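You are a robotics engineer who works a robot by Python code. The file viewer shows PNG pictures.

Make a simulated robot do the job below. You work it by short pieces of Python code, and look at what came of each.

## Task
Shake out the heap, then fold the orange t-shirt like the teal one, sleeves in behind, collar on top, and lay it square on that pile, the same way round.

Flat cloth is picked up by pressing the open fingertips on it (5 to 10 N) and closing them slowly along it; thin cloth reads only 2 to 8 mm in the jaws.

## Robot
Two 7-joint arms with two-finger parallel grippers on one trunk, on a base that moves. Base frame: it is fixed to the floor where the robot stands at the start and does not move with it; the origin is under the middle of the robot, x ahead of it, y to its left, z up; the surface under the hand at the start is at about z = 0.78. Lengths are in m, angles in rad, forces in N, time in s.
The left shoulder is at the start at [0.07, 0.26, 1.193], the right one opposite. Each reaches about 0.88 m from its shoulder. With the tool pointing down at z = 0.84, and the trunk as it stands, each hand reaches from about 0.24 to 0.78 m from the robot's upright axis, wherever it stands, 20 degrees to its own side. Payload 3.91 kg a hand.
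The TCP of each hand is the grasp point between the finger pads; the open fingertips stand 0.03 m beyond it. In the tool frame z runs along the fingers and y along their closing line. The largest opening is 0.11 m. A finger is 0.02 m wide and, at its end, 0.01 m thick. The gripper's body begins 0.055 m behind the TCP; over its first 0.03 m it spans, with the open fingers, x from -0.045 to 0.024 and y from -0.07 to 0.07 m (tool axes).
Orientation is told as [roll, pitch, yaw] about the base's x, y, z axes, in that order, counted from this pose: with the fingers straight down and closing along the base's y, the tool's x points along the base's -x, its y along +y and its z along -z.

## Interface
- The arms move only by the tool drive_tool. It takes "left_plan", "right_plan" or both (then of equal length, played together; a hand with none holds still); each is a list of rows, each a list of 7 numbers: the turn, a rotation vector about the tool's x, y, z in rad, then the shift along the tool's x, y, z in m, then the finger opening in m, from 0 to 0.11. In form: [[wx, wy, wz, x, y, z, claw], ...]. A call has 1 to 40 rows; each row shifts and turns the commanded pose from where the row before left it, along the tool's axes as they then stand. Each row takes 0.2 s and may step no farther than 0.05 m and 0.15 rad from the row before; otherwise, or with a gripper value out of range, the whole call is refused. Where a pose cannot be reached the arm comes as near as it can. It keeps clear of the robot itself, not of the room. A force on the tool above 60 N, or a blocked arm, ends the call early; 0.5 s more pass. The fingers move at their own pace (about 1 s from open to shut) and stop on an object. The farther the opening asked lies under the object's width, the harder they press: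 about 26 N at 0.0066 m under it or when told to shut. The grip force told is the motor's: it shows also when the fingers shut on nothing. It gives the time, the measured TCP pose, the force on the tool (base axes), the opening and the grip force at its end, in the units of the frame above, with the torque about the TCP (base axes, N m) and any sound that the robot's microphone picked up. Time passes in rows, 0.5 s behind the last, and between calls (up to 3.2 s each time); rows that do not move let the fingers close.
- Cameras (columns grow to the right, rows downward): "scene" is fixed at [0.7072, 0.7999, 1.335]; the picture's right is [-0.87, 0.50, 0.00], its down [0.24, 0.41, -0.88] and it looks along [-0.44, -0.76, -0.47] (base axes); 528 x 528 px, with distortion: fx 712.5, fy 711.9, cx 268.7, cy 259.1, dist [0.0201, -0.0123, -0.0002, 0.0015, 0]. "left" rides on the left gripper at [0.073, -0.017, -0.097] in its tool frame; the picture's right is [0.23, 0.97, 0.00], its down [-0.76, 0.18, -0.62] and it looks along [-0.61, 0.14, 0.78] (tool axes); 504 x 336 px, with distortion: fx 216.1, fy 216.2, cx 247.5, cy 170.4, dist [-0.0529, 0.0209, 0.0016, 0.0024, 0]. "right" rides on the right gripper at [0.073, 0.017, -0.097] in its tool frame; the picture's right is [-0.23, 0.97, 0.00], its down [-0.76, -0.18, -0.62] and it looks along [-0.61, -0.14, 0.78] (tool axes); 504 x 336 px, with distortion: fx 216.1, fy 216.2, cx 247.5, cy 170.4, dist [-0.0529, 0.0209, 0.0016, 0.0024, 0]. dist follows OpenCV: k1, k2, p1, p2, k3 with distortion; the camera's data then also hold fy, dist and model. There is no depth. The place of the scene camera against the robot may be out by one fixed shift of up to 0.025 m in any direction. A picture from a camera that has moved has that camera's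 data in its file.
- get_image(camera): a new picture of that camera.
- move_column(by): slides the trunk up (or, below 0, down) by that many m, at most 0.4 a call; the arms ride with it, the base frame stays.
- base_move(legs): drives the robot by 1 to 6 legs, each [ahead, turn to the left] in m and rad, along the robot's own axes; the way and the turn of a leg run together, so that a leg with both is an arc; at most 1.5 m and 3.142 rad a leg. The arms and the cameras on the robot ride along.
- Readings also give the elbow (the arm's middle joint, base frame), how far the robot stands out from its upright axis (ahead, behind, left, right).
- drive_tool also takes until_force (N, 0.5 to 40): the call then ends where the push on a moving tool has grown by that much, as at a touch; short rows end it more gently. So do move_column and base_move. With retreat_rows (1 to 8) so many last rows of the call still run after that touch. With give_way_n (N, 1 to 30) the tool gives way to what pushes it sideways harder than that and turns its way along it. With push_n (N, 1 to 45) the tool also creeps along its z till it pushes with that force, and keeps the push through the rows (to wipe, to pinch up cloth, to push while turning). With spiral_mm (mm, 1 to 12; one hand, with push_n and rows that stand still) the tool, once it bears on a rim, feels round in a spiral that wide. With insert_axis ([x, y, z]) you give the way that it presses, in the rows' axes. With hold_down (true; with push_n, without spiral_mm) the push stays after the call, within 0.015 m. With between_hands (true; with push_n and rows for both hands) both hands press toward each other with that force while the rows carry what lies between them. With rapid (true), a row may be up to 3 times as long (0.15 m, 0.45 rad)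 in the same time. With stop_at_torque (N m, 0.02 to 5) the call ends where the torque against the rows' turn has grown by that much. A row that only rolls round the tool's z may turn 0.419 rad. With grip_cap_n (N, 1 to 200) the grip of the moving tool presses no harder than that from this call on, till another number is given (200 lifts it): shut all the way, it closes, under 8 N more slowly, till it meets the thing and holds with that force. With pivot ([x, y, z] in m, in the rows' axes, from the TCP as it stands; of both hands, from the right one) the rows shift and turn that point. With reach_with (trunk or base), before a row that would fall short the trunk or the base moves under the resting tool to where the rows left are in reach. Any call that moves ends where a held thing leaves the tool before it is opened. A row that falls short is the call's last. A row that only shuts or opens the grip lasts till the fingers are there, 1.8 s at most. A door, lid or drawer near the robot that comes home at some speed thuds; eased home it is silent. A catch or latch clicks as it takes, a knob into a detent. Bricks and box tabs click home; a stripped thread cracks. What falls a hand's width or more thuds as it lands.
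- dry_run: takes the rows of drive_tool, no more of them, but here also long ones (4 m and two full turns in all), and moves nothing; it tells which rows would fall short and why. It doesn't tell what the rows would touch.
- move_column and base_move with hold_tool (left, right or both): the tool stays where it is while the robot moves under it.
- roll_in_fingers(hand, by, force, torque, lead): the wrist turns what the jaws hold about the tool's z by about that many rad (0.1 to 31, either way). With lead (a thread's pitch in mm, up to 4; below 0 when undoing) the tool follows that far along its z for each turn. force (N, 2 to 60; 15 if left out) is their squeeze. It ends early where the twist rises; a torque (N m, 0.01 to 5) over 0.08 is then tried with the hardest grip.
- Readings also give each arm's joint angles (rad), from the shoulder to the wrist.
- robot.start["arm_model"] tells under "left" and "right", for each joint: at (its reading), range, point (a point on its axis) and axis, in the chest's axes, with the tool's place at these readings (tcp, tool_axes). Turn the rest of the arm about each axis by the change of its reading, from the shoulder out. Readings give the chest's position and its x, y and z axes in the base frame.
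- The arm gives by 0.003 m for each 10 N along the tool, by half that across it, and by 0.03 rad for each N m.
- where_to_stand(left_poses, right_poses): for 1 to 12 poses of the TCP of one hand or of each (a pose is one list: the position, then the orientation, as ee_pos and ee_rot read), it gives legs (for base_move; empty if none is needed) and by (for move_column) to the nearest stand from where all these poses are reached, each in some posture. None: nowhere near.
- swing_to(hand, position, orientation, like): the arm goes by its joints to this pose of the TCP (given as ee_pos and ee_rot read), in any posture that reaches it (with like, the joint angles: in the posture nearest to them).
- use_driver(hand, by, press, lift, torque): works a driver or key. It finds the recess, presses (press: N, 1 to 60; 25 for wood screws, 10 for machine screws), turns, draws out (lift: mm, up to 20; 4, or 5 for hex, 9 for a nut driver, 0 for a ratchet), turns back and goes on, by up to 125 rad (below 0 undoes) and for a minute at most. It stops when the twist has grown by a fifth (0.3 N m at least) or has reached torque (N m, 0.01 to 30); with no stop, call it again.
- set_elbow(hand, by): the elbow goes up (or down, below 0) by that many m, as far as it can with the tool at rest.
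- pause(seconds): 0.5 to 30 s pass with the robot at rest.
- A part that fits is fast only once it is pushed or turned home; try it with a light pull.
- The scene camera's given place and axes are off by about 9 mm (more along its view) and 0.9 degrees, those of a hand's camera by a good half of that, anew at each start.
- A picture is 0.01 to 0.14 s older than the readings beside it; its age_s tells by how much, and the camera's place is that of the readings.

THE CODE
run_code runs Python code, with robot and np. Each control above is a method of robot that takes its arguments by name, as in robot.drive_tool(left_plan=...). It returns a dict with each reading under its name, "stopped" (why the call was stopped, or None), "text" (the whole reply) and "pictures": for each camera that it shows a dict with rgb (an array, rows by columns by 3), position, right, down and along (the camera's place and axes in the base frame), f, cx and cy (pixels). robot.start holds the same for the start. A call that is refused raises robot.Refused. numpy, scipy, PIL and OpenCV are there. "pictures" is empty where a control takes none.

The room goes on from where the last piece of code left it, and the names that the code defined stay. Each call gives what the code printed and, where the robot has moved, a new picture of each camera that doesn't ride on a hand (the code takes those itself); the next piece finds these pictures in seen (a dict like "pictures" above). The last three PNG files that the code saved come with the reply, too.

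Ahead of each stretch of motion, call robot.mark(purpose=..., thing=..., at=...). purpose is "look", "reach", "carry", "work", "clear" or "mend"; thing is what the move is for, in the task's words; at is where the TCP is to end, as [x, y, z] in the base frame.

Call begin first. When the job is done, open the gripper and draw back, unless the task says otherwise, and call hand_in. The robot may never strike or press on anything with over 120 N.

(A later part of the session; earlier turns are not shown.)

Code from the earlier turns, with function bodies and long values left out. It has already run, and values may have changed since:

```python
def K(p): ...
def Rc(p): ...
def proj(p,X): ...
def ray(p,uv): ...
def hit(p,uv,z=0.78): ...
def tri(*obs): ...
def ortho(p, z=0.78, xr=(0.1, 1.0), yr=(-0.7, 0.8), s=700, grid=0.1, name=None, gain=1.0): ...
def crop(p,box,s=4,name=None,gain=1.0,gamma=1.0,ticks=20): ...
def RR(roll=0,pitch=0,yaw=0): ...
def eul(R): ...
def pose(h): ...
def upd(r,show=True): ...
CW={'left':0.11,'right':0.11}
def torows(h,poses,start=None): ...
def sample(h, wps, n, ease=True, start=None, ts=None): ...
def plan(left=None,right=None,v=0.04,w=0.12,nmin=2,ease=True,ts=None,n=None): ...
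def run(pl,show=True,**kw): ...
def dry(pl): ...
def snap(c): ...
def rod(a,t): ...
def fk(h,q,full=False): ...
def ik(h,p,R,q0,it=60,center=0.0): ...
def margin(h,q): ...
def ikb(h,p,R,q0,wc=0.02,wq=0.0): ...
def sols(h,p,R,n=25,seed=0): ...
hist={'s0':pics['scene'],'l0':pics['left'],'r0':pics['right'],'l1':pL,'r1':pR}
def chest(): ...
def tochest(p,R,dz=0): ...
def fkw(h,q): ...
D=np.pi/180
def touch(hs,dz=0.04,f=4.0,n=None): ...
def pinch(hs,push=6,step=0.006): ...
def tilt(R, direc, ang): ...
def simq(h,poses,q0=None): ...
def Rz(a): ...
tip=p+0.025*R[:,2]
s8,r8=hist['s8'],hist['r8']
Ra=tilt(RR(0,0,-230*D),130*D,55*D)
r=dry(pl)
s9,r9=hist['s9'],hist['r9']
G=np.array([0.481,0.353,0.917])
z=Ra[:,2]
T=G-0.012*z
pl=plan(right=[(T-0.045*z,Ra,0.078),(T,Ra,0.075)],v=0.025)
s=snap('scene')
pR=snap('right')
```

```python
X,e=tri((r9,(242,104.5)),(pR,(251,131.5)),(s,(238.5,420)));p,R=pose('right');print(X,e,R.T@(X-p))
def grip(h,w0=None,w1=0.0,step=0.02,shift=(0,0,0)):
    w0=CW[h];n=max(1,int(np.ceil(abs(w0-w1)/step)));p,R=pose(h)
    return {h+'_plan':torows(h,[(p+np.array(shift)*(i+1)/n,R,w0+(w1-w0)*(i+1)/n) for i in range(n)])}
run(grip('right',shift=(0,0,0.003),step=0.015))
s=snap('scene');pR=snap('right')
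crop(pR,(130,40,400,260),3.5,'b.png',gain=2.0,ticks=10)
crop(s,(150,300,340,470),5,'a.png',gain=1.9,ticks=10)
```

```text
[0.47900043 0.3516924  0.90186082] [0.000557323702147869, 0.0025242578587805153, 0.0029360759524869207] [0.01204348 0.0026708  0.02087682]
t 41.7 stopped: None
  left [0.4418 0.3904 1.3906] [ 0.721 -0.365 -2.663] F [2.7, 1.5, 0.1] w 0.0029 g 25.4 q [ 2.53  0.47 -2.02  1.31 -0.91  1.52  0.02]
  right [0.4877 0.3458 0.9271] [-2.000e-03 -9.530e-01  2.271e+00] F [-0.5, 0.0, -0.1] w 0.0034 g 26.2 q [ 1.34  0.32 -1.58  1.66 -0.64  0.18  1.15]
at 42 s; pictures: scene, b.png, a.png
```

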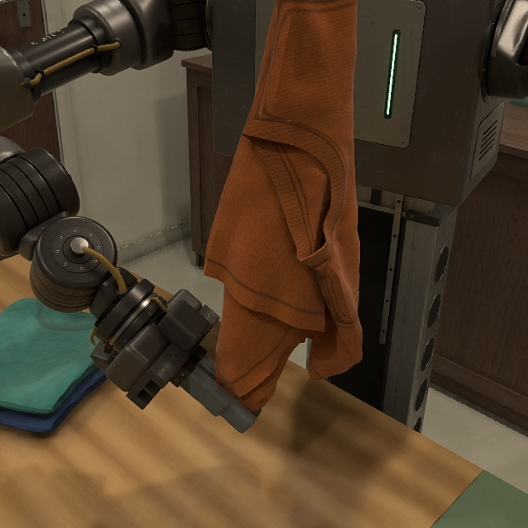

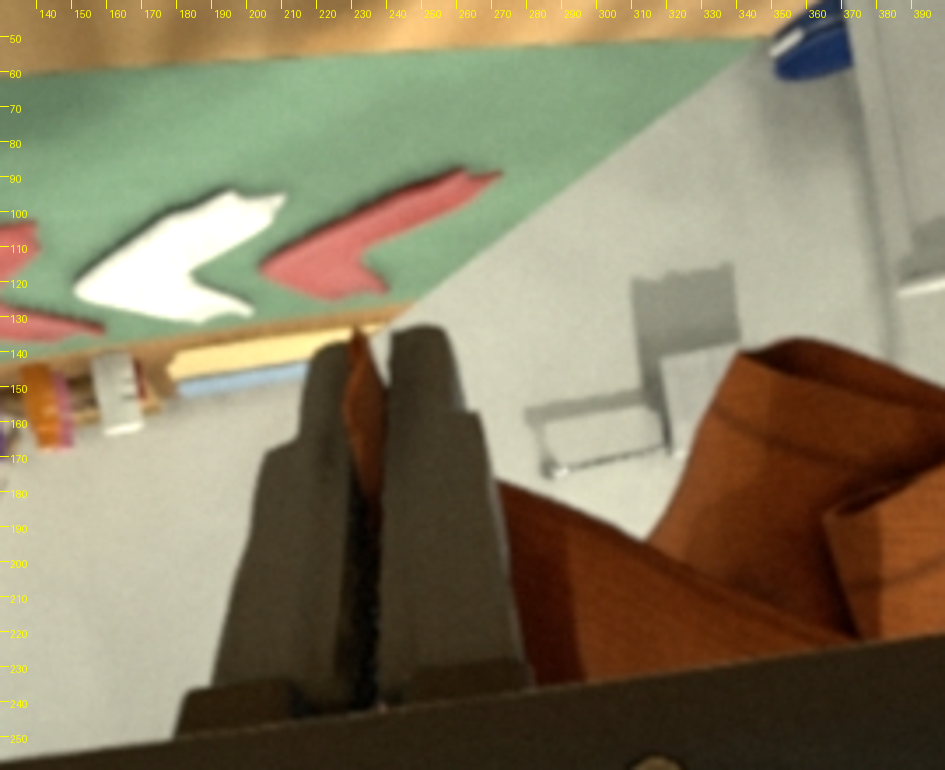

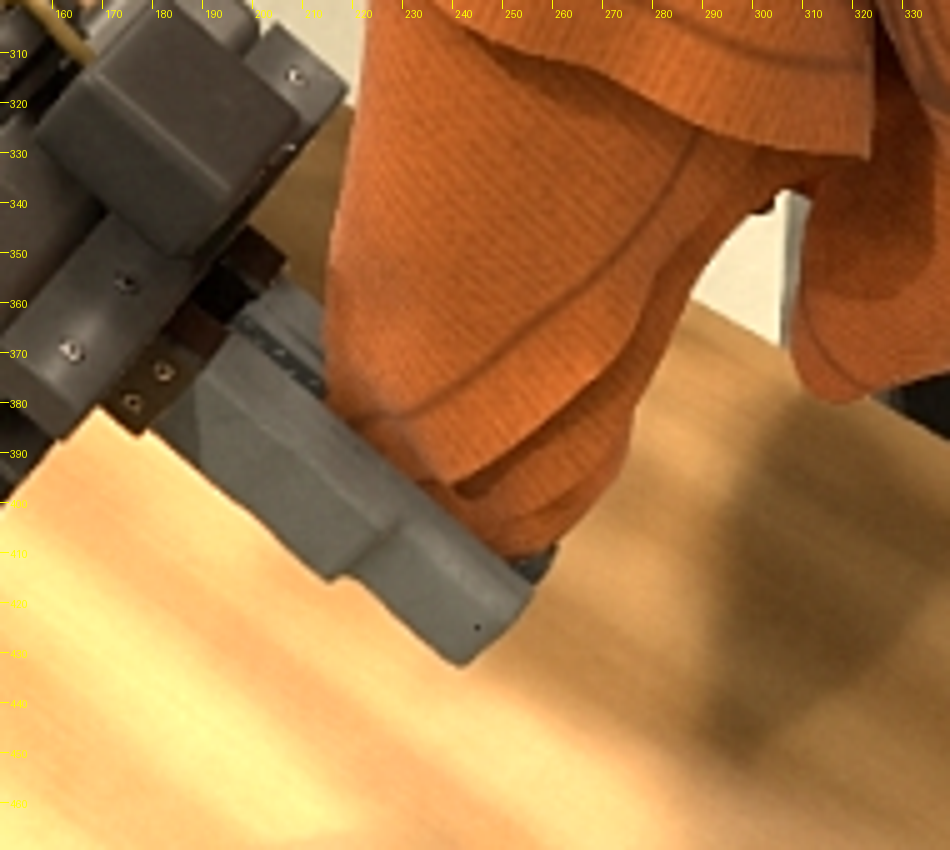

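```python
RLa=tilt(RR(0,0,-60*D),-60*D,55*D)
pl=plan(left=[((0.405,0.51,1.24),tilt(RR(0,0,-100*D),-70*D,50*D),0),((0.385,0.46,1.06),RLa,0)],
        right=[((0.51,0.23,1.10),tilt(RR(0,0,130*D),130*D,25*D),0),((0.47,0.26,1.31),tilt(RR(0,0,130*D),60*D,10*D),0)],v=0.04,ts=[0,1,2])
r=dry(pl)
if 'short' not in r['text']:
    robot.mark(purpose="work",thing="orange t-shirt (hang it from its hem corner)",at=[0.47,0.26,1.31])
    pl['left_plan']+= [[0,0,0,0,0,0,0.07]]; pl['right_plan']+=[[0,0,0,0,0,0,0]]
    run(pl)
```

```text
16 rows: every row is in reach
t 46.3 stopped: None
  left [0.385  0.461  1.0601] [-0.002 -0.958 -1.046] F [3.4, 1.2, 1.2] w 0.0699 g 0.0 q [ 1.78  1.15 -1.76  2.06 -0.66  0.59  1.21]
  right [0.47   0.2586 1.3097] [-0.169 -0.065  2.274] F [0.1, 0.2, -0.6] w 0.0034 g 25.8 q [ 2.64  0.   -1.82  1.52 -1.24  0.93  1.44]
at 46 s; pictures: scene
```

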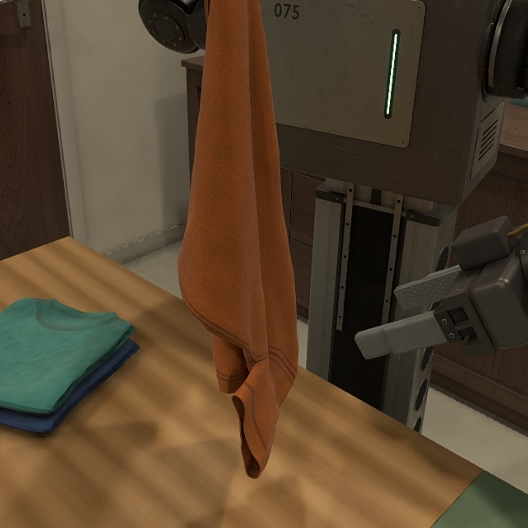

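```python
pL=snap('left');hist['l10']=pL;s=snap('scene');hist['s10']=s
crop(pL,(100,0,420,260),3.2,'b.png',gain=1.8,ticks=10)
crop(s,(60,0,380,480),2.4,'a.png',gain=1.9)
```

```text
at 48 s; pictures: b.png, a.png
```

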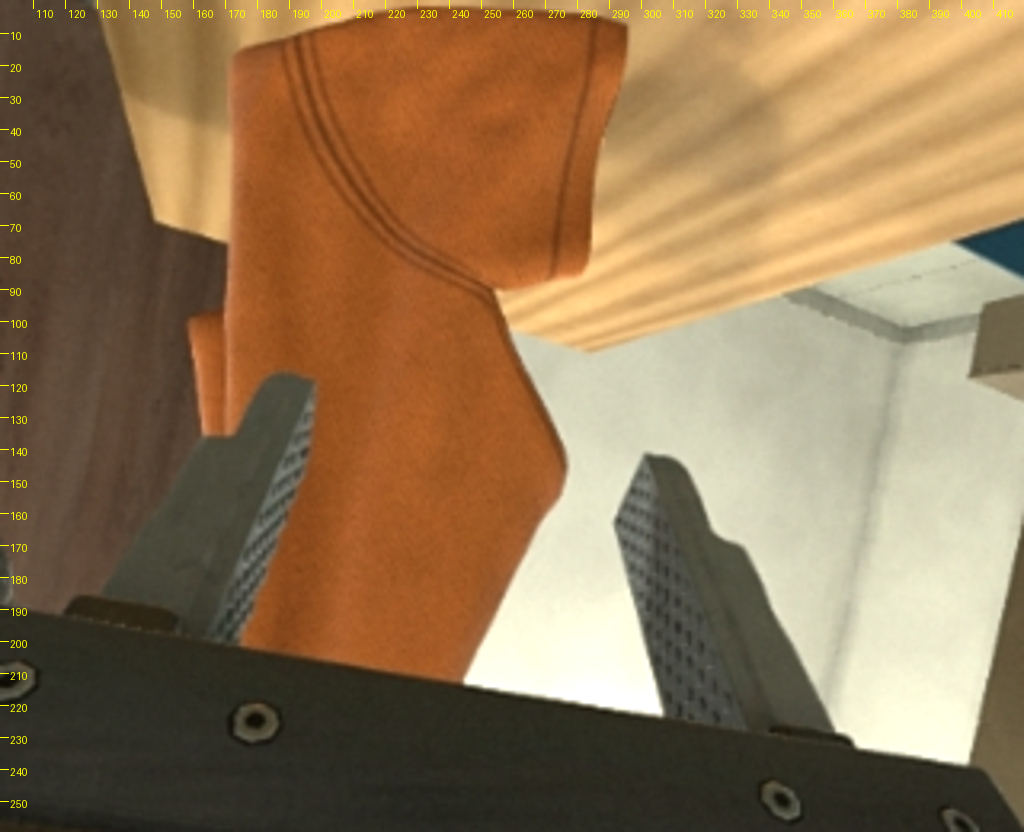

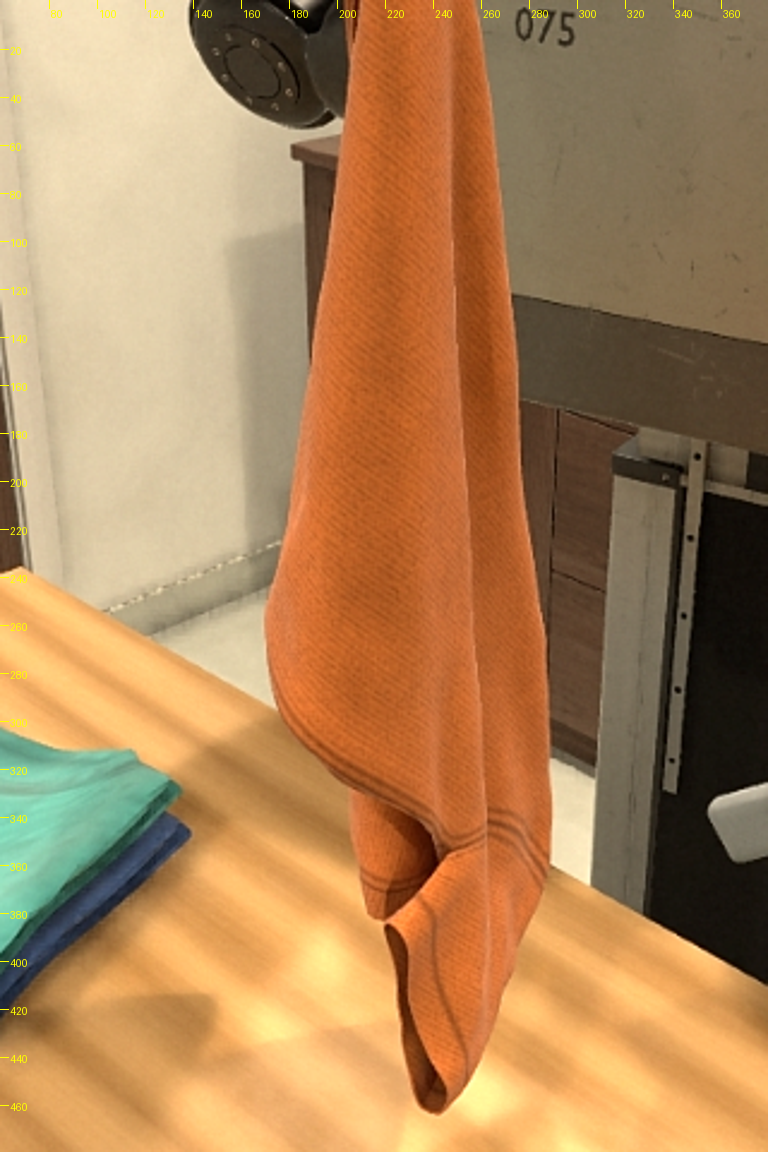

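```python
robot.mark(purpose="work",thing="orange t-shirt (turn the free hem corner to the left hand)",at=[0.47,0.26,1.31])
n=10; wts=np.diff(0.5*np.arange(n+1)/n+0.5*(0.5-0.5*np.cos(np.pi*np.arange(n+1)/n)))
run({'right_plan':[[0,0,float(-135*D*w),0,0,0,0] for w in wts]})
```

```text
t 50.8 stopped: None
  left [0.3845 0.4612 1.0601] [-0.002 -0.958 -1.046] F [3.1, 1.0, 1.2] w 0.0699 g 0.0 q [ 1.78  1.15 -1.76  2.06 -0.66  0.59  1.21]
  right [0.4703 0.259  1.3098] [ 0.073  0.159 -1.654] F [-0.3, 0.2, -0.1] w 0.0034 g 26.4 q [ 2.8  -0.03 -2.1   1.59 -0.8   1.05 -0.7 ]
at 51 s; pictures: scene
```

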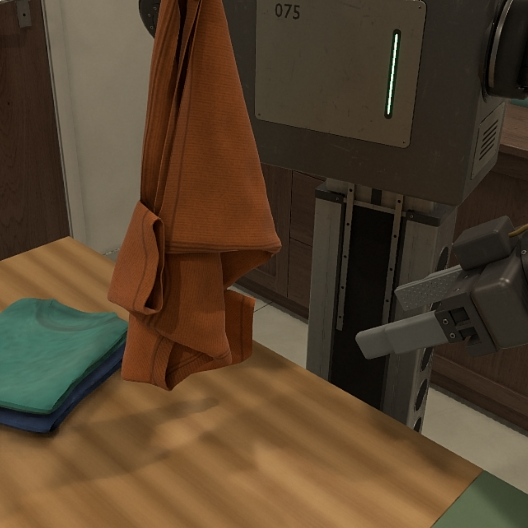

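```python
pL=snap('left');hist['l11']=pL;s=snap('scene');hist['s11']=s
crop(pL,(100,0,420,260),3.2,'b.png',gain=1.8,ticks=10)
crop(s,(60,0,380,480),2.4,'a.png',gain=1.9)
```

```text
at 53 s; pictures: b.png, a.png
```

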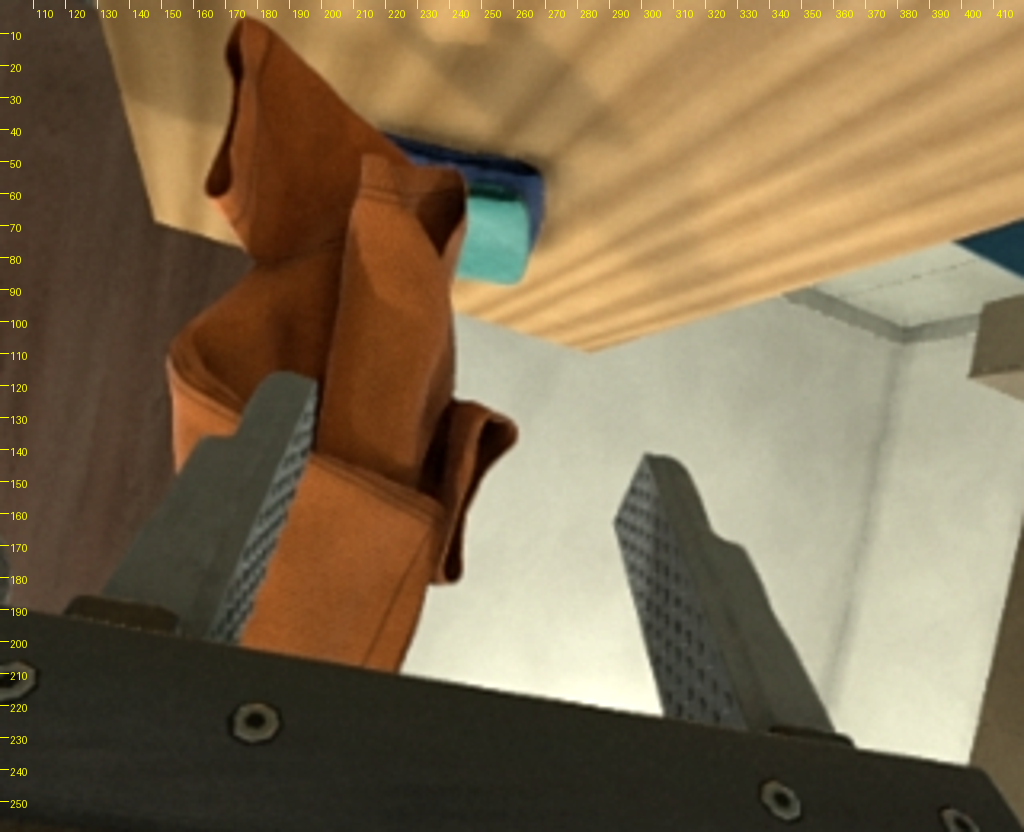

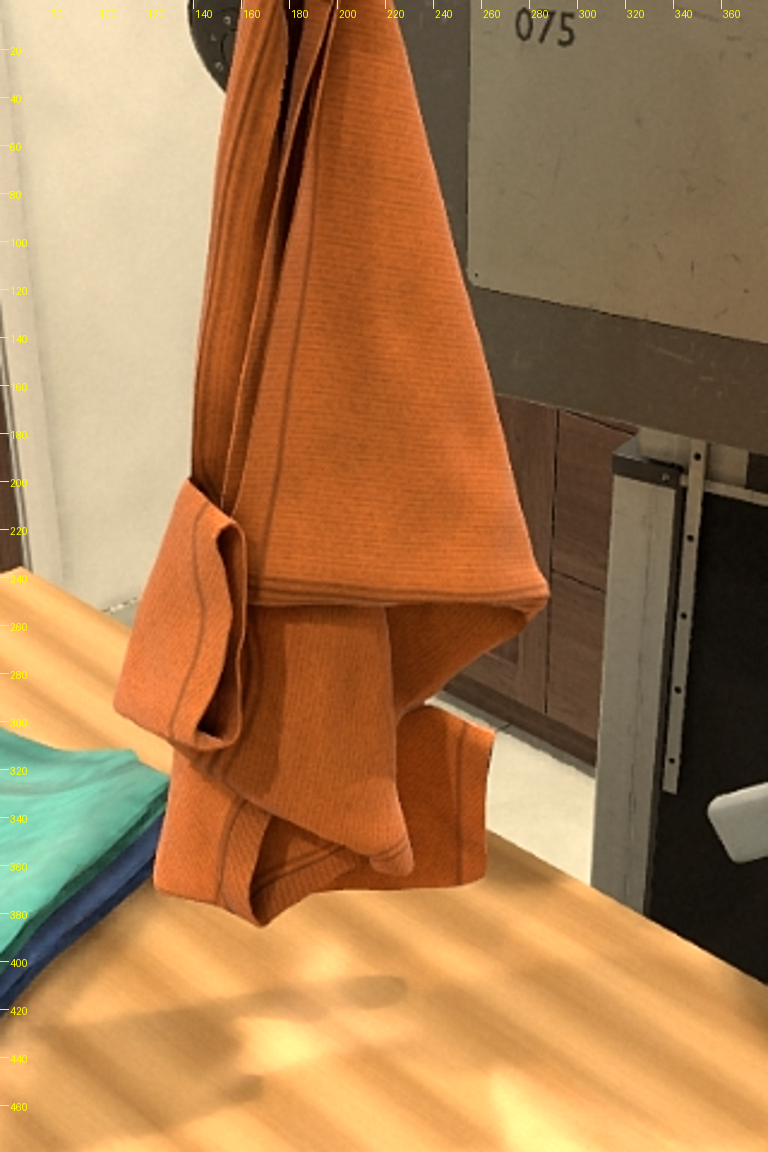

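```python
l11,s11=hist['l11'],hist['s11']
crop(l11,(140,30,280,220),5.5,'b.png',gain=2.0,ticks=10)
crop(s11,(95,170,305,395),4.7,'a.png',gain=1.9,ticks=10)
def epi(pa,uv,pb,ts):
    d=ray(pa,uv); print(uv,[(np.round(pa['position']+d*t,3).tolist(),np.round(proj(pb,pa['position']+d*t)).tolist()) for t in ts])
epi(l11,(237,156),s11,(0.22,0.25,0.28,0.31,0.34))
print('stitch corner',tri((l11,(232,160)),(s11,(169,241))))
print('fold',tri((l11,(152,112)),(s11,(287,246))))
print('cuff top',tri((l11,(243,180)),(s11,(158,216))))
print('cuff bottom',tri((l11,(260,135)),(s11,(148,312))))
print('collar',tri((l11,(213,48)),(s11,(230,362))))
print(pose('right')[0]+0.02*pose('right')[1][:,2])
```

```text
(237, 156) [([0.435, 0.377, 1.054], [299.0, 271.0]), ([0.452, 0.352, 1.054], [265.0, 264.0]), ([0.469, 0.328, 1.053], [233.0, 257.0]), ([0.487, 0.303, 1.053], [202.0, 250.0]), ([0.504, 0.279, 1.053], [172.0, 244.0])]
stitch corner (array([0.50259075, 0.27226958, 1.05671736]), [0.00416107714535671, 0.004161077145356864])
fold (array([0.3752461 , 0.26328601, 1.01493613]), [0.004143654899734047, 0.004143654899733901])
cuff top (array([0.51764944, 0.28784317, 1.08716595]), [0.0010044983158307304, 0.0010044983158305958])
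cuff bottom (array([0.5346595 , 0.29243362, 1.00722612]), [0.006406619417779065, 0.006406619417779043])
collar (array([0.4422756 , 0.26044439, 0.89906656]), [0.006290537965432258, 0.006290537965432117])
[0.47201613 0.26202603 1.29010487]
at 53 s; pictures: b.png, a.png
```

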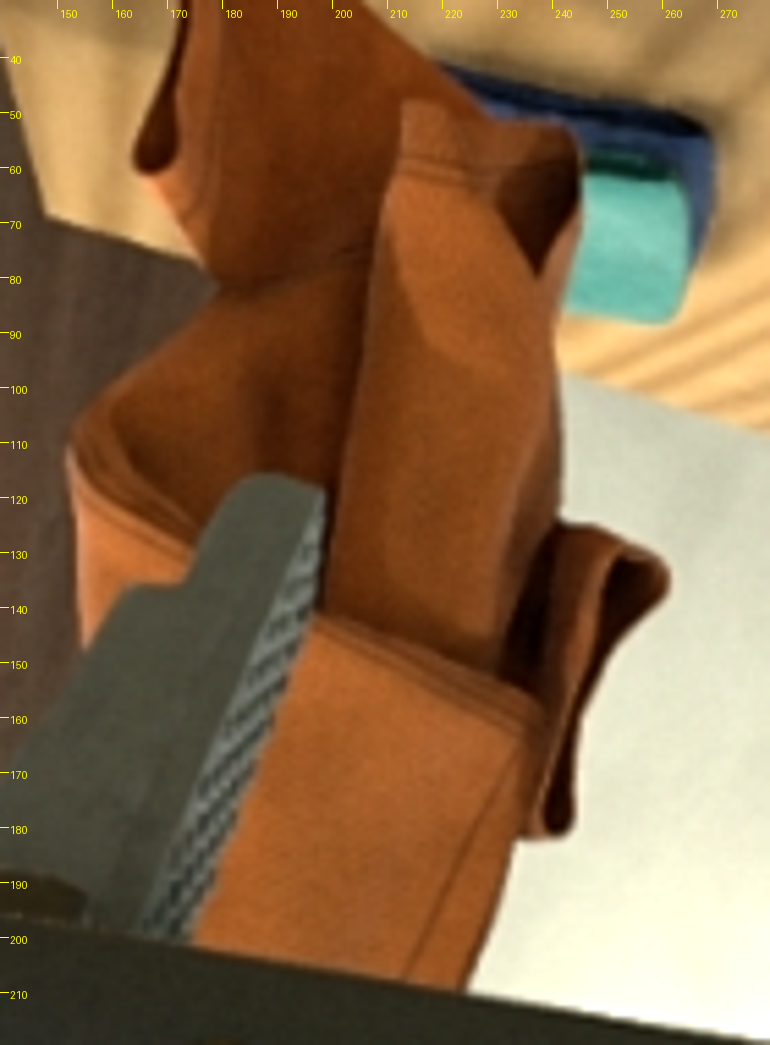

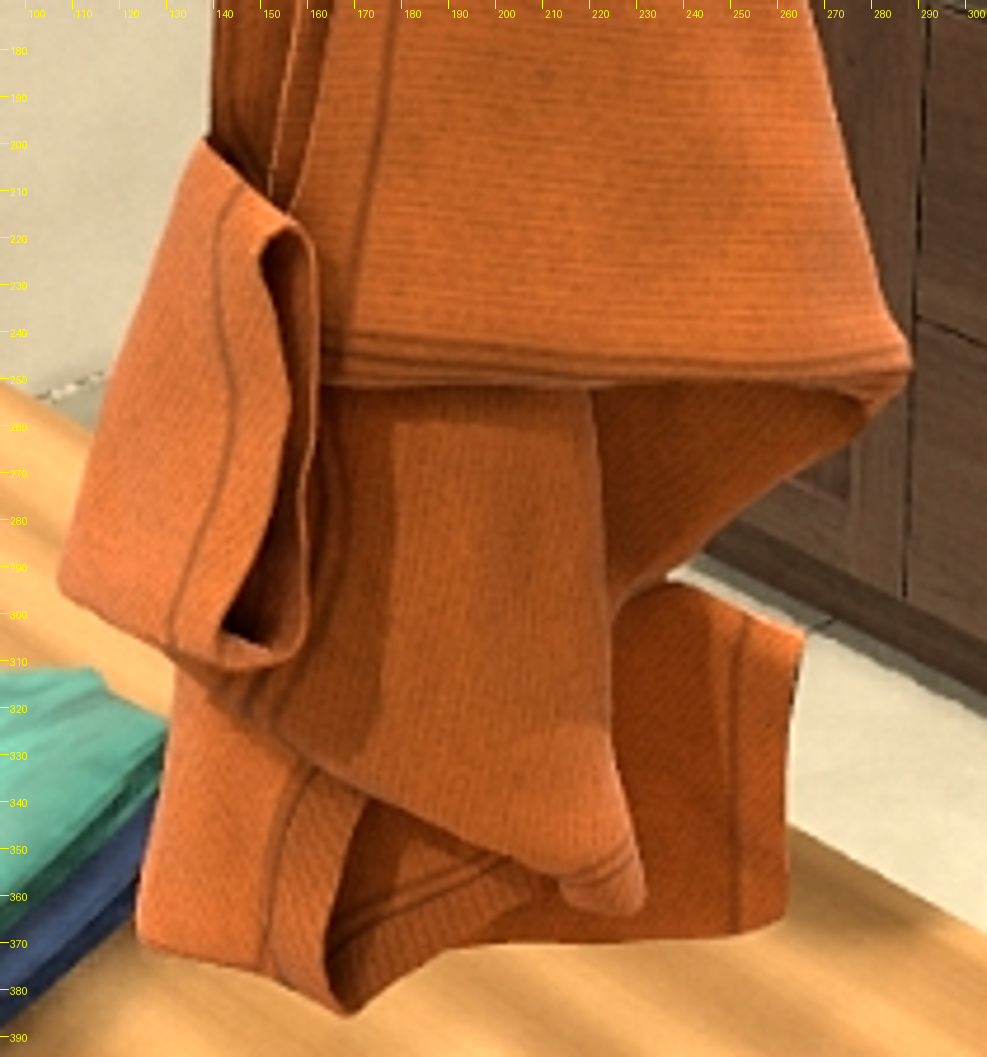

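```python
RLb=tilt(RR(0,0,-80*D),-80*D,65*D)
G=np.array([0.533,0.285,1.015]); pre=G-0.11*RLb[:,2]
pl=plan(left=[(pre,RLb,0.055)],v=0.035)
r=dry(pl); dry(plan(left=[(pre,RLb,0.055),(G,RLb,0.05)],v=0.035))
if 'short' not in r['text']:
    robot.mark(purpose="reach",thing="sleeve of the orange t-shirt",at=[float(x) for x in pre])
    run(pl)
    pL=snap('left');hist['l12']=pL;s=snap('scene');hist['s12']=s
    crop(pL,(130,20,380,240),4.5,'b.png',gain=1.8,ticks=10)
    crop(s,(85,170,305,395),4.5,'a.png',gain=1.9,ticks=10)
```

```text
6 rows: every row is in reach
10 rows: every row is in reach
t 55.2 stopped: None
  left [0.5159 0.3821 1.0616] [ 0.005 -1.133 -1.405] F [3.9, 1.8, 1.3] w 0.0539 g 0.1 q [ 1.65  0.66 -1.72  1.59 -0.56  0.91  1.04]
  right [0.4709 0.2591 1.3094] [ 0.068  0.161 -1.653] F [0.0, 0.0, -0.5] w 0.0034 g 26.0 q [ 2.79 -0.02 -2.09  1.59 -0.79  1.05 -0.71]
at 55 s; pictures: scene, b.png, a.png
```

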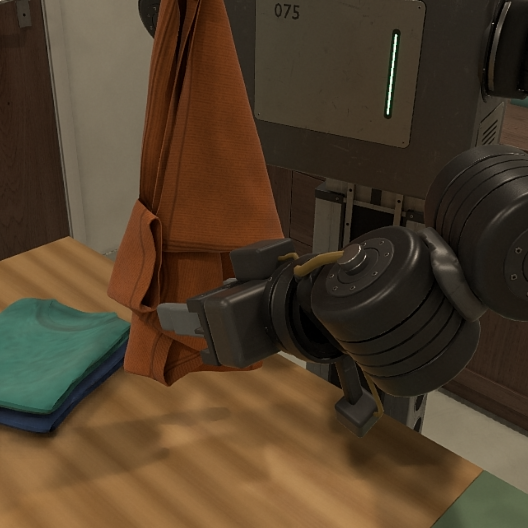

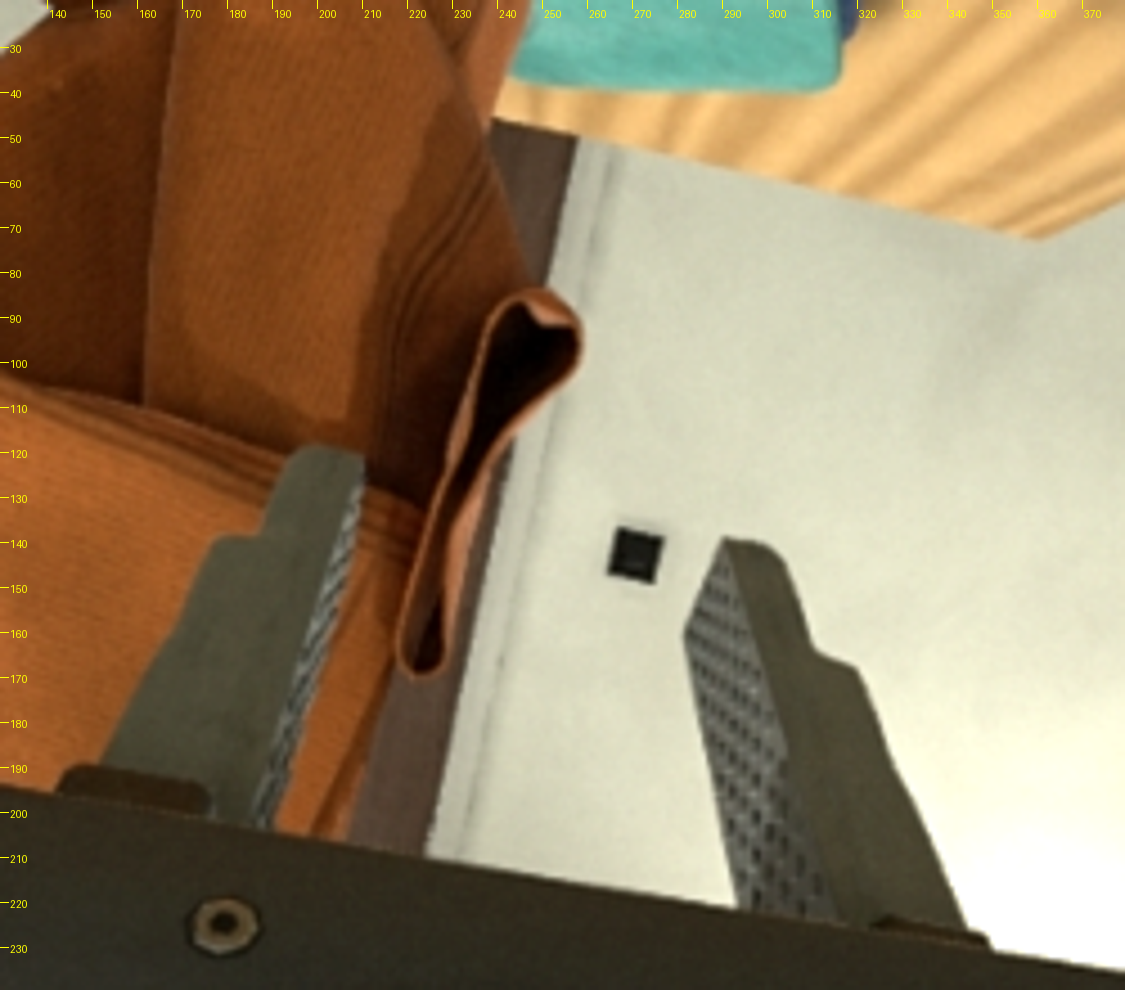

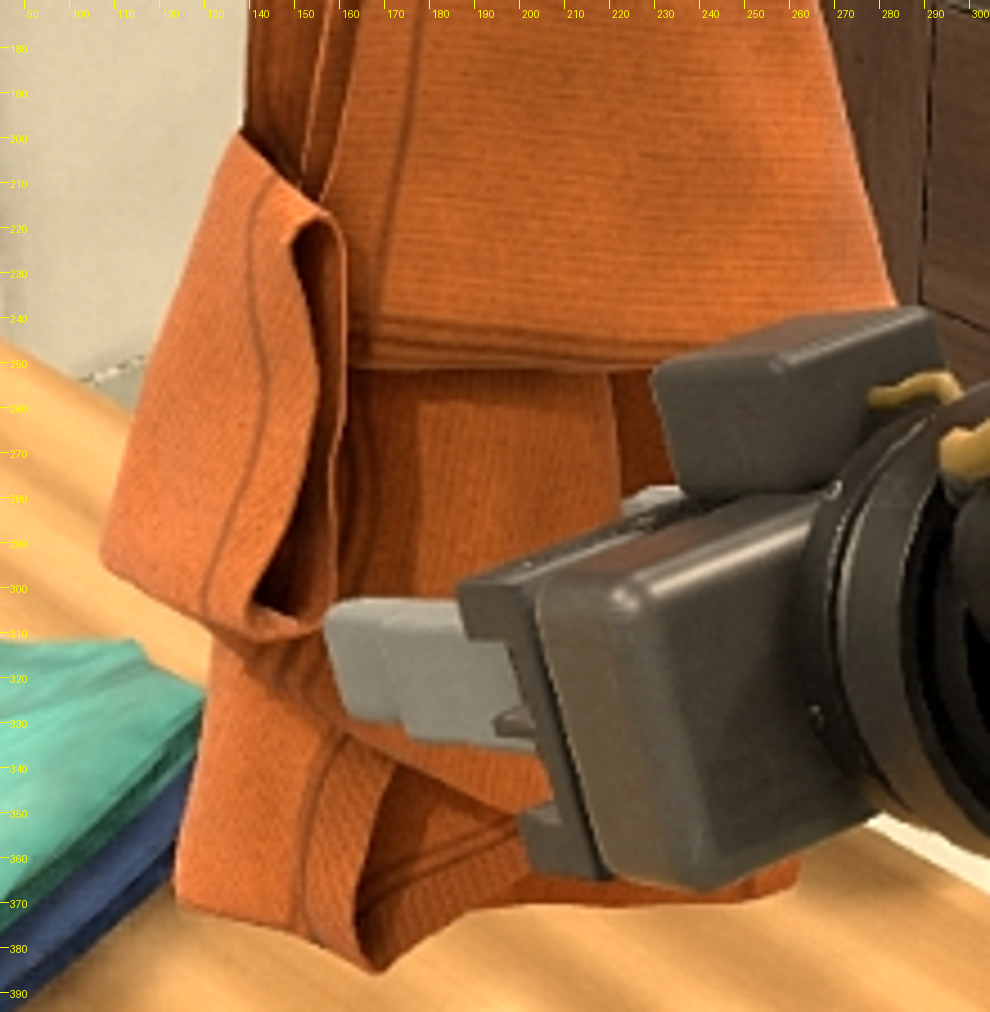

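```python
l12,s12=hist['l12'],hist['s12']
print('stitch corner',tri((l12,(212,143)),(s12,(168.5,241)),(l11,(232,160))),tri((l12,(212,143)),(l11,(232,160))))
print('cuff underarm',tri((l12,(223,169.5)),(s12,(156,218)),(l11,(242,181))),tri((l12,(223,169.5)),(l11,(242,181))))
print('cuff top',tri((l12,(248,84)),(s12,(146,311))),tri((l12,(258,95)),(l11,(261,135))))
epi(l12,(215.5,95),s12,(0.19,0.2,0.21,0.22,0.23,0.24))
epi(l12,(238,56),s12,(0.19,0.2,0.21,0.22,0.23,0.24))
epi(l12,(162,100),s12,(0.19,0.2,0.21,0.22,0.23,0.24))
epi(l12,(162,110),s12,(0.19,0.2,0.21,0.22,0.23,0.24))
epi(l12,(212,128),s12,(0.19,0.2,0.21,0.22,0.23,0.24))
```

```text
stitch corner (array([0.50494587, 0.27506541, 1.06019039]), [0.006002791677185077, 0.005512075106505752, 0.00570220482027976]) (array([0.50975158, 0.25917173, 1.0637855 ]), [0.0034806594914943965, 0.0034806594914942265])
cuff underarm (array([0.51982275, 0.28732778, 1.08776778]), [0.002454068642199824, 0.0029179943051180074, 0.003919838749626202]) (array([0.5247117 , 0.27561868, 1.09121953]), [4.520502253338603e-05, 4.520502253382233e-05])
cuff top (array([0.53342304, 0.28480453, 0.99962149]), [0.0032605506254704563, 0.0032605506254703527]) (array([0.5458729 , 0.27606306, 1.00922808]), [0.0006073385869224479, 0.0006073385869223116])
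(215.5, 95) [([0.5, 0.308, 1.021], [192.0, 289.0]), ([0.501, 0.299, 1.02], [186.0, 285.0]), ([0.502, 0.289, 1.019], [181.0, 281.0]), ([0.503, 0.279, 1.018], [175.0, 278.0]), ([0.504, 0.269, 1.018], [170.0, 274.0]), ([0.505, 0.259, 1.017], [164.0, 271.0])]
(238, 56) [([0.511, 0.316, 0.989], [186.0, 328.0]), ([0.513, 0.306, 0.986], [180.0, 326.0]), ([0.515, 0.297, 0.984], [174.0, 323.0]), ([0.516, 0.287, 0.981], [168.0, 321.0]), ([0.518, 0.278, 0.979], [162.0, 319.0]), ([0.52, 0.268, 0.976], [157.0, 317.0])]
(162, 100) [([0.459, 0.308, 1.034], [233.0, 264.0]), ([0.458, 0.298, 1.034], [229.0, 260.0]), ([0.457, 0.288, 1.033], [225.0, 255.0]), ([0.456, 0.278, 1.033], [221.0, 250.0]), ([0.455, 0.268, 1.033], [218.0, 246.0]), ([0.454, 0.258, 1.033], [214.0, 242.0])]
(162, 110) [([0.46, 0.308, 1.041], [232.0, 257.0]), ([0.459, 0.298, 1.042], [228.0, 252.0]), ([0.458, 0.288, 1.042], [224.0, 247.0]), ([0.457, 0.278, 1.042], [220.0, 242.0]), ([0.456, 0.268, 1.042], [216.0, 237.0]), ([0.455, 0.258, 1.043], [212.0, 233.0])]
(212, 128) [([0.502, 0.308, 1.048], [188.0, 262.0]), ([0.503, 0.298, 1.049], [182.0, 257.0]), ([0.504, 0.289, 1.049], [176.0, 252.0]), ([0.505, 0.279, 1.05], [171.0, 247.0]), ([0.507, 0.269, 1.051], [165.0, 242.0]), ([0.508, 0.259, 1.051], [159.0, 237.0])]
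at 55 s; pictures: none, as the robot has not moved
```

```python
T=np.array([0.534,0.280,1.024])
robot.mark(purpose="reach",thing="sleeve of the orange t-shirt",at=[float(x) for x in T])
run(plan(left=[(T-0.05*RLb[:,2],RLb,0.045),(T,RLb,0.042)],v=0.025))
pL=snap('left');crop(pL,(130,20,380,240),4,'b.png',gain=1.8,ticks=10)
```

```text
t 57.2 stopped: None
  left [0.5341 0.2805 1.024 ] [ 0.004 -1.133 -1.396] F [3.8, 2.1, 1.3] w 0.0427 g 0.1 q [ 1.54  0.52 -1.68  1.69 -0.48  0.65  1.14]
  right [0.4704 0.2593 1.3095] [ 0.068  0.161 -1.651] F [0.1, -0.1, -0.4] w 0.0034 g 26.1 q [ 2.79 -0.02 -2.09  1.59 -0.79  1.05 -0.71]
at 57 s; pictures: scene, b.png
```

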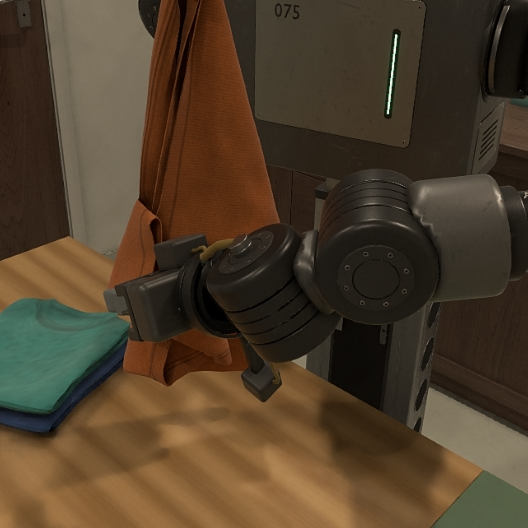

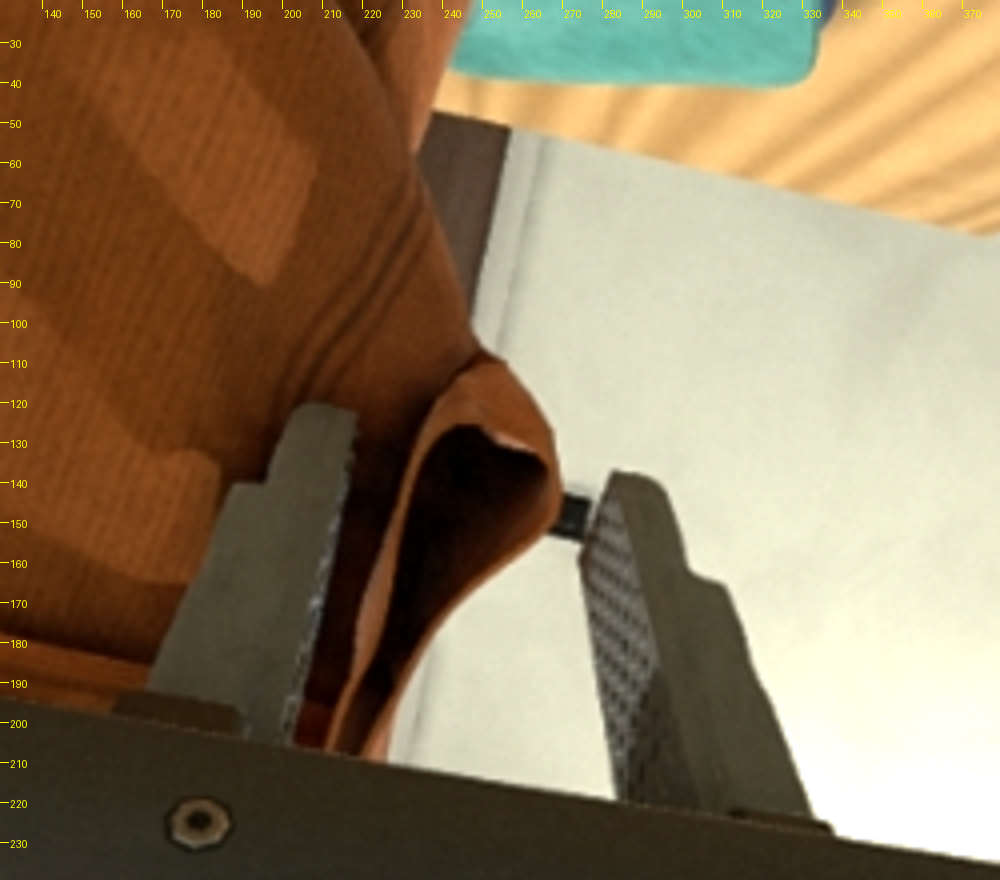

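```python
p,R=pose('left')
for a,b in [((247,125),(245,86.5)),((268,142),(258,95))]:
    X,e=tri((pL,a),(l12,b));print(X,e,R.T@(X-p))
run(grip('left',shift=R@np.array([0.004,0,0.006]),step=0.012))
pL=snap('left');crop(pL,(130,20,380,240),4,'b.png',gain=1.8,ticks=10)
```

```text
[0.53463588 0.26111195 1.00140615] [0.00034911855227300217, 0.0003491185522730883] [ 0.01232926 -0.00295181  0.02694331]
[0.5464934  0.27356028 1.00835507] [0.00011929725393628099, 0.0001192972539365013] [0.01035847 0.01093849 0.01481794]
t 58.4 stopped: None
  left [0.5344 0.2767 1.0177] [ 0.    -1.133 -1.393] F [3.5, 1.6, 1.7] w 0.0034 g 4.1 q [ 1.54  0.51 -1.71  1.69 -0.45  0.64  1.15]
  right [0.4706 0.2593 1.3095] [ 0.07   0.161 -1.653] F [0.0, -0.2, -0.6] w 0.0034 g 26.4 q [ 2.8  -0.02 -2.1   1.58 -0.79  1.05 -0.71]
at 59 s; pictures: scene, b.png
```

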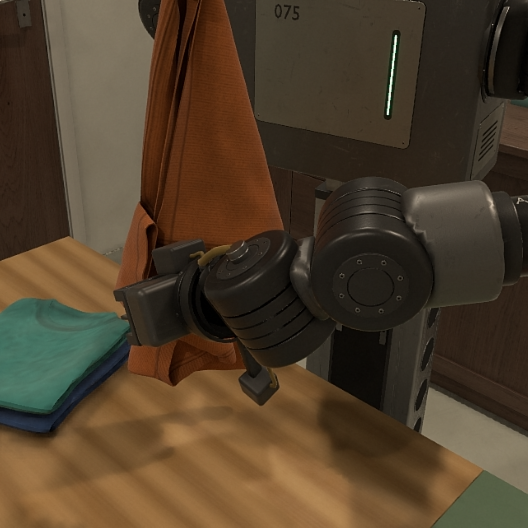

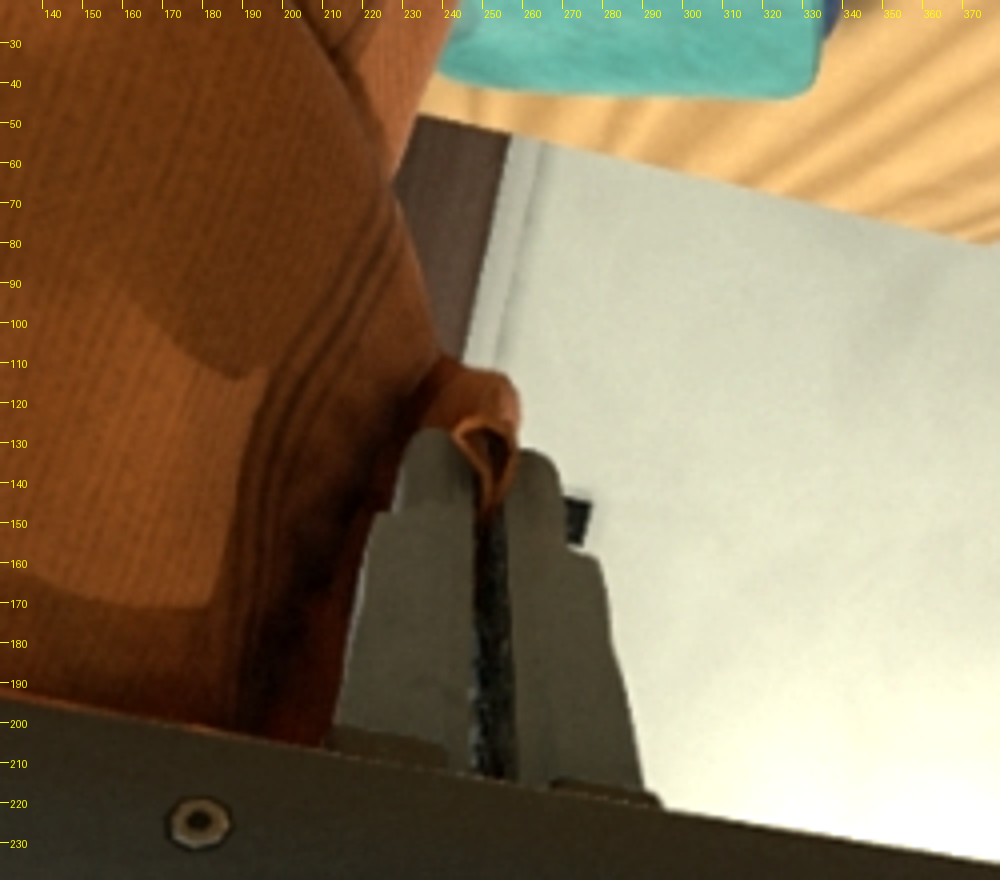

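```python
TIP=0.022
def tcp(t,R): return np.array(t,float)-TIP*R[:,2]
def tipof(h): p,R=pose(h); return p+TIP*R[:,2]
def sph(r,az,el): return r*np.array([np.cos(az*D)*np.cos(el*D),np.sin(az*D)*np.cos(el*D),np.sin(el*D)])
print(np.linalg.norm(tipof('left')-tipof('right')))
rt=[np.array(x) for x in [(0.47,0.23,1.28),(0.49,0.19,1.24),(0.51,0.165,1.21)]]
lt=[rt[0]+sph(0.27,52,-45),rt[1]+sph(0.275,86,-12),rt[2]+sph(0.28,110,8)]
RRs=[tilt(RR(0,0,290*D),60*D,7*D),tilt(RR(0,0,318*D),60*D,4*D),RR(0,0,340*D)]
RLs=[tilt(RR(0,0,-95*D),-95*D,55*D),tilt(RR(0,0,-85*D),-85*D,35*D),tilt(RR(0,0,-70*D),-70*D,15*D)]
wl=[(tcp(t,R),R,0) for t,R in zip(lt,RLs)];wr=[(tcp(t,R),R,0) for t,R in zip(rt,RRs)]
pl=plan(left=wl,right=wr,v=0.035,ts=[0,1,2,3])
n=len(pl['left_plan'])
print(np.round([np.linalg.norm(a[0]+TIP*a[1][:,2]-b[0]-TIP*b[1][:,2]) for a,b in zip(sample('left',wl,n,ts=[0,1,2,3]),sample('right',wr,n,ts=[0,1,2,3]))],3))
r=dry(pl)
if 'short' not in r['text']:
    robot.mark(purpose="work",thing="orange t-shirt (spread it between the hands)",at=[float(x) for x in wl[-1][0]])
    run(pl)
    s=snap('scene');hist['s13']=s;crop(s,(0,0,528,528),2,'a.png',gain=1.6)
    pL=snap('left');crop(pL,(0,0,504,260),2.4,'b.png',gain=1.6)
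```

```text
0.2870925072213429
[0.283 0.28  0.276 0.274 0.272 0.27  0.27  0.269 0.267 0.268 0.272 0.275
 0.277 0.279 0.281 0.282 0.282 0.281 0.28 ]
19 rows: every row is in reach
t 62.9 stopped: None
  left [0.4132 0.4311 1.27  ] [ 0.005 -0.265 -1.222] F [0.9, 0.3, 0.2] w 0.0034 g 3.3 q [ 2.62  0.48 -2.13  1.71 -1.13  1.03  1.12]
  right [0.5098 0.164  1.2324] [ 0.003  0.    -0.356] F [-0.3, 0.4, 0.1] w 0.0034 g 26.1 q [ 2.69  0.18 -2.11  1.89 -0.9   0.95 -2.09]
at 64 s; pictures: scene, a.png, b.png
```

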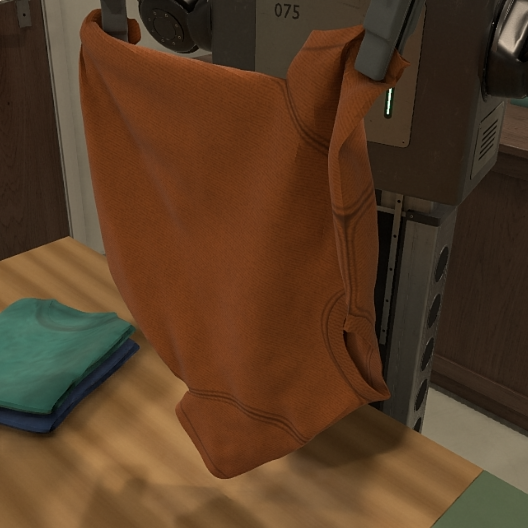

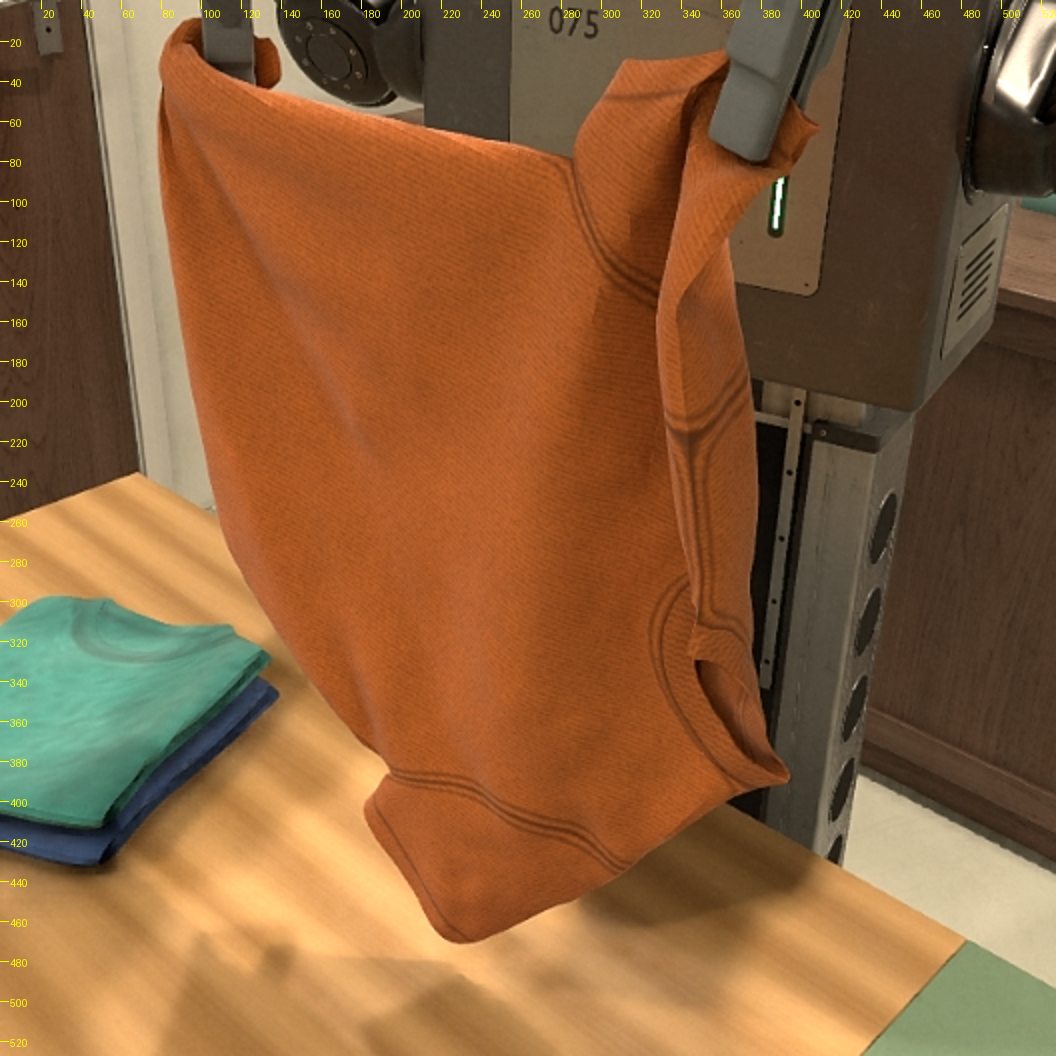

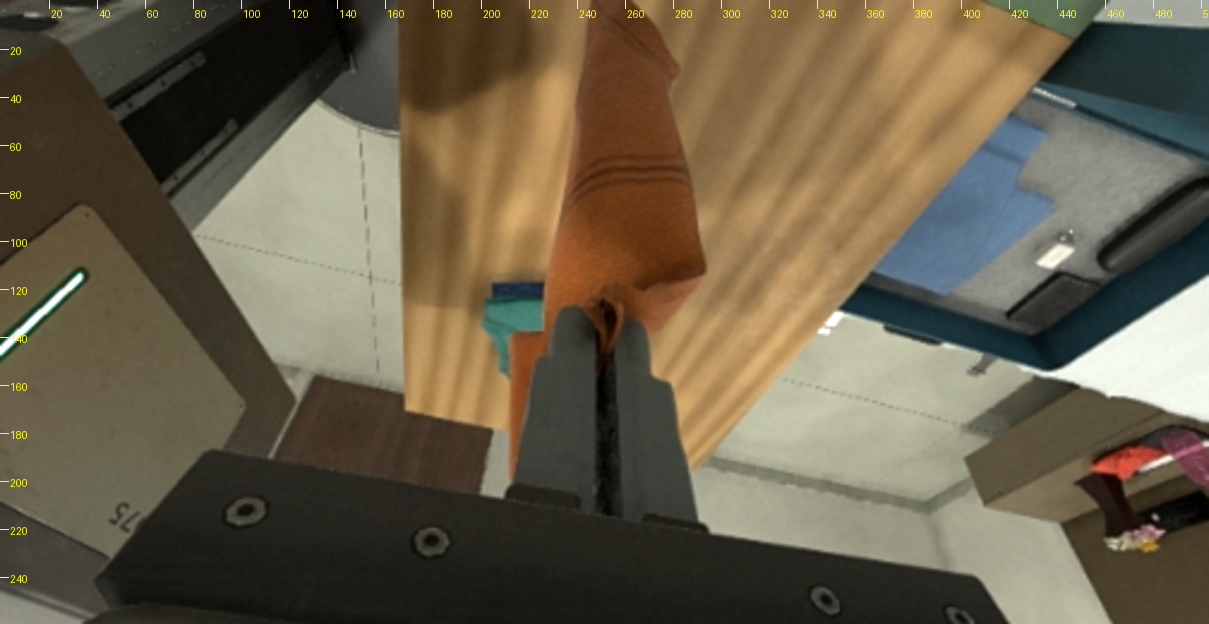

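```python
print(CW,pl['left_plan'][-1])
robot.mark(purpose="work",thing="orange t-shirt (firm the grip on the sleeve)",at=[float(x) for x in pose('left')[0]])
r=run({'left_plan':[[0,0,0,0,0,0,0.0]]})
print(r['text'][-300:])
```

```text
{'left': 0.0, 'right': 0.0} [-0.009916622289454455, 0.03094971398438541, -0.02126626512781442, -0.0059590063407874245, -0.011068081179345907, -0.003379159958759117, 0.0]
t 64.2 stopped: None
  left [0.4137 0.4316 1.2695] [ 0.002 -0.267 -1.222] F [1.0, 0.5, 0.0] w 0.0034 g 3.9 q [ 2.61  0.48 -2.14  1.71 -1.13  1.03  1.12]
  right [0.5101 0.1648 1.232 ] [ 0.002  0.002 -0.349] F [-0.2, 0.5, -0.3] w 0.0034 g 26.4 q [ 2.69  0.18 -2.11  1.88 -0.9   0.95 -2.09]
rn about the tool's z of: [4.363, -1.92]
trunk travel left (down, up): [-0.702, 0.238]
robot x, y, heading: [0.1143, 0.0274, 0.531]
stands out: [0.53, 0.28, 0.49, 0.37]
chest position: [0.1084, 0.0294, 1.1925]
chest axes: [[0.8618, 0.5072, -0.0003], [-0.5072, 0.8618, -0.0001], [0.0002, 0.0002, 1.0]]
at 64 s; pictures: scene
```

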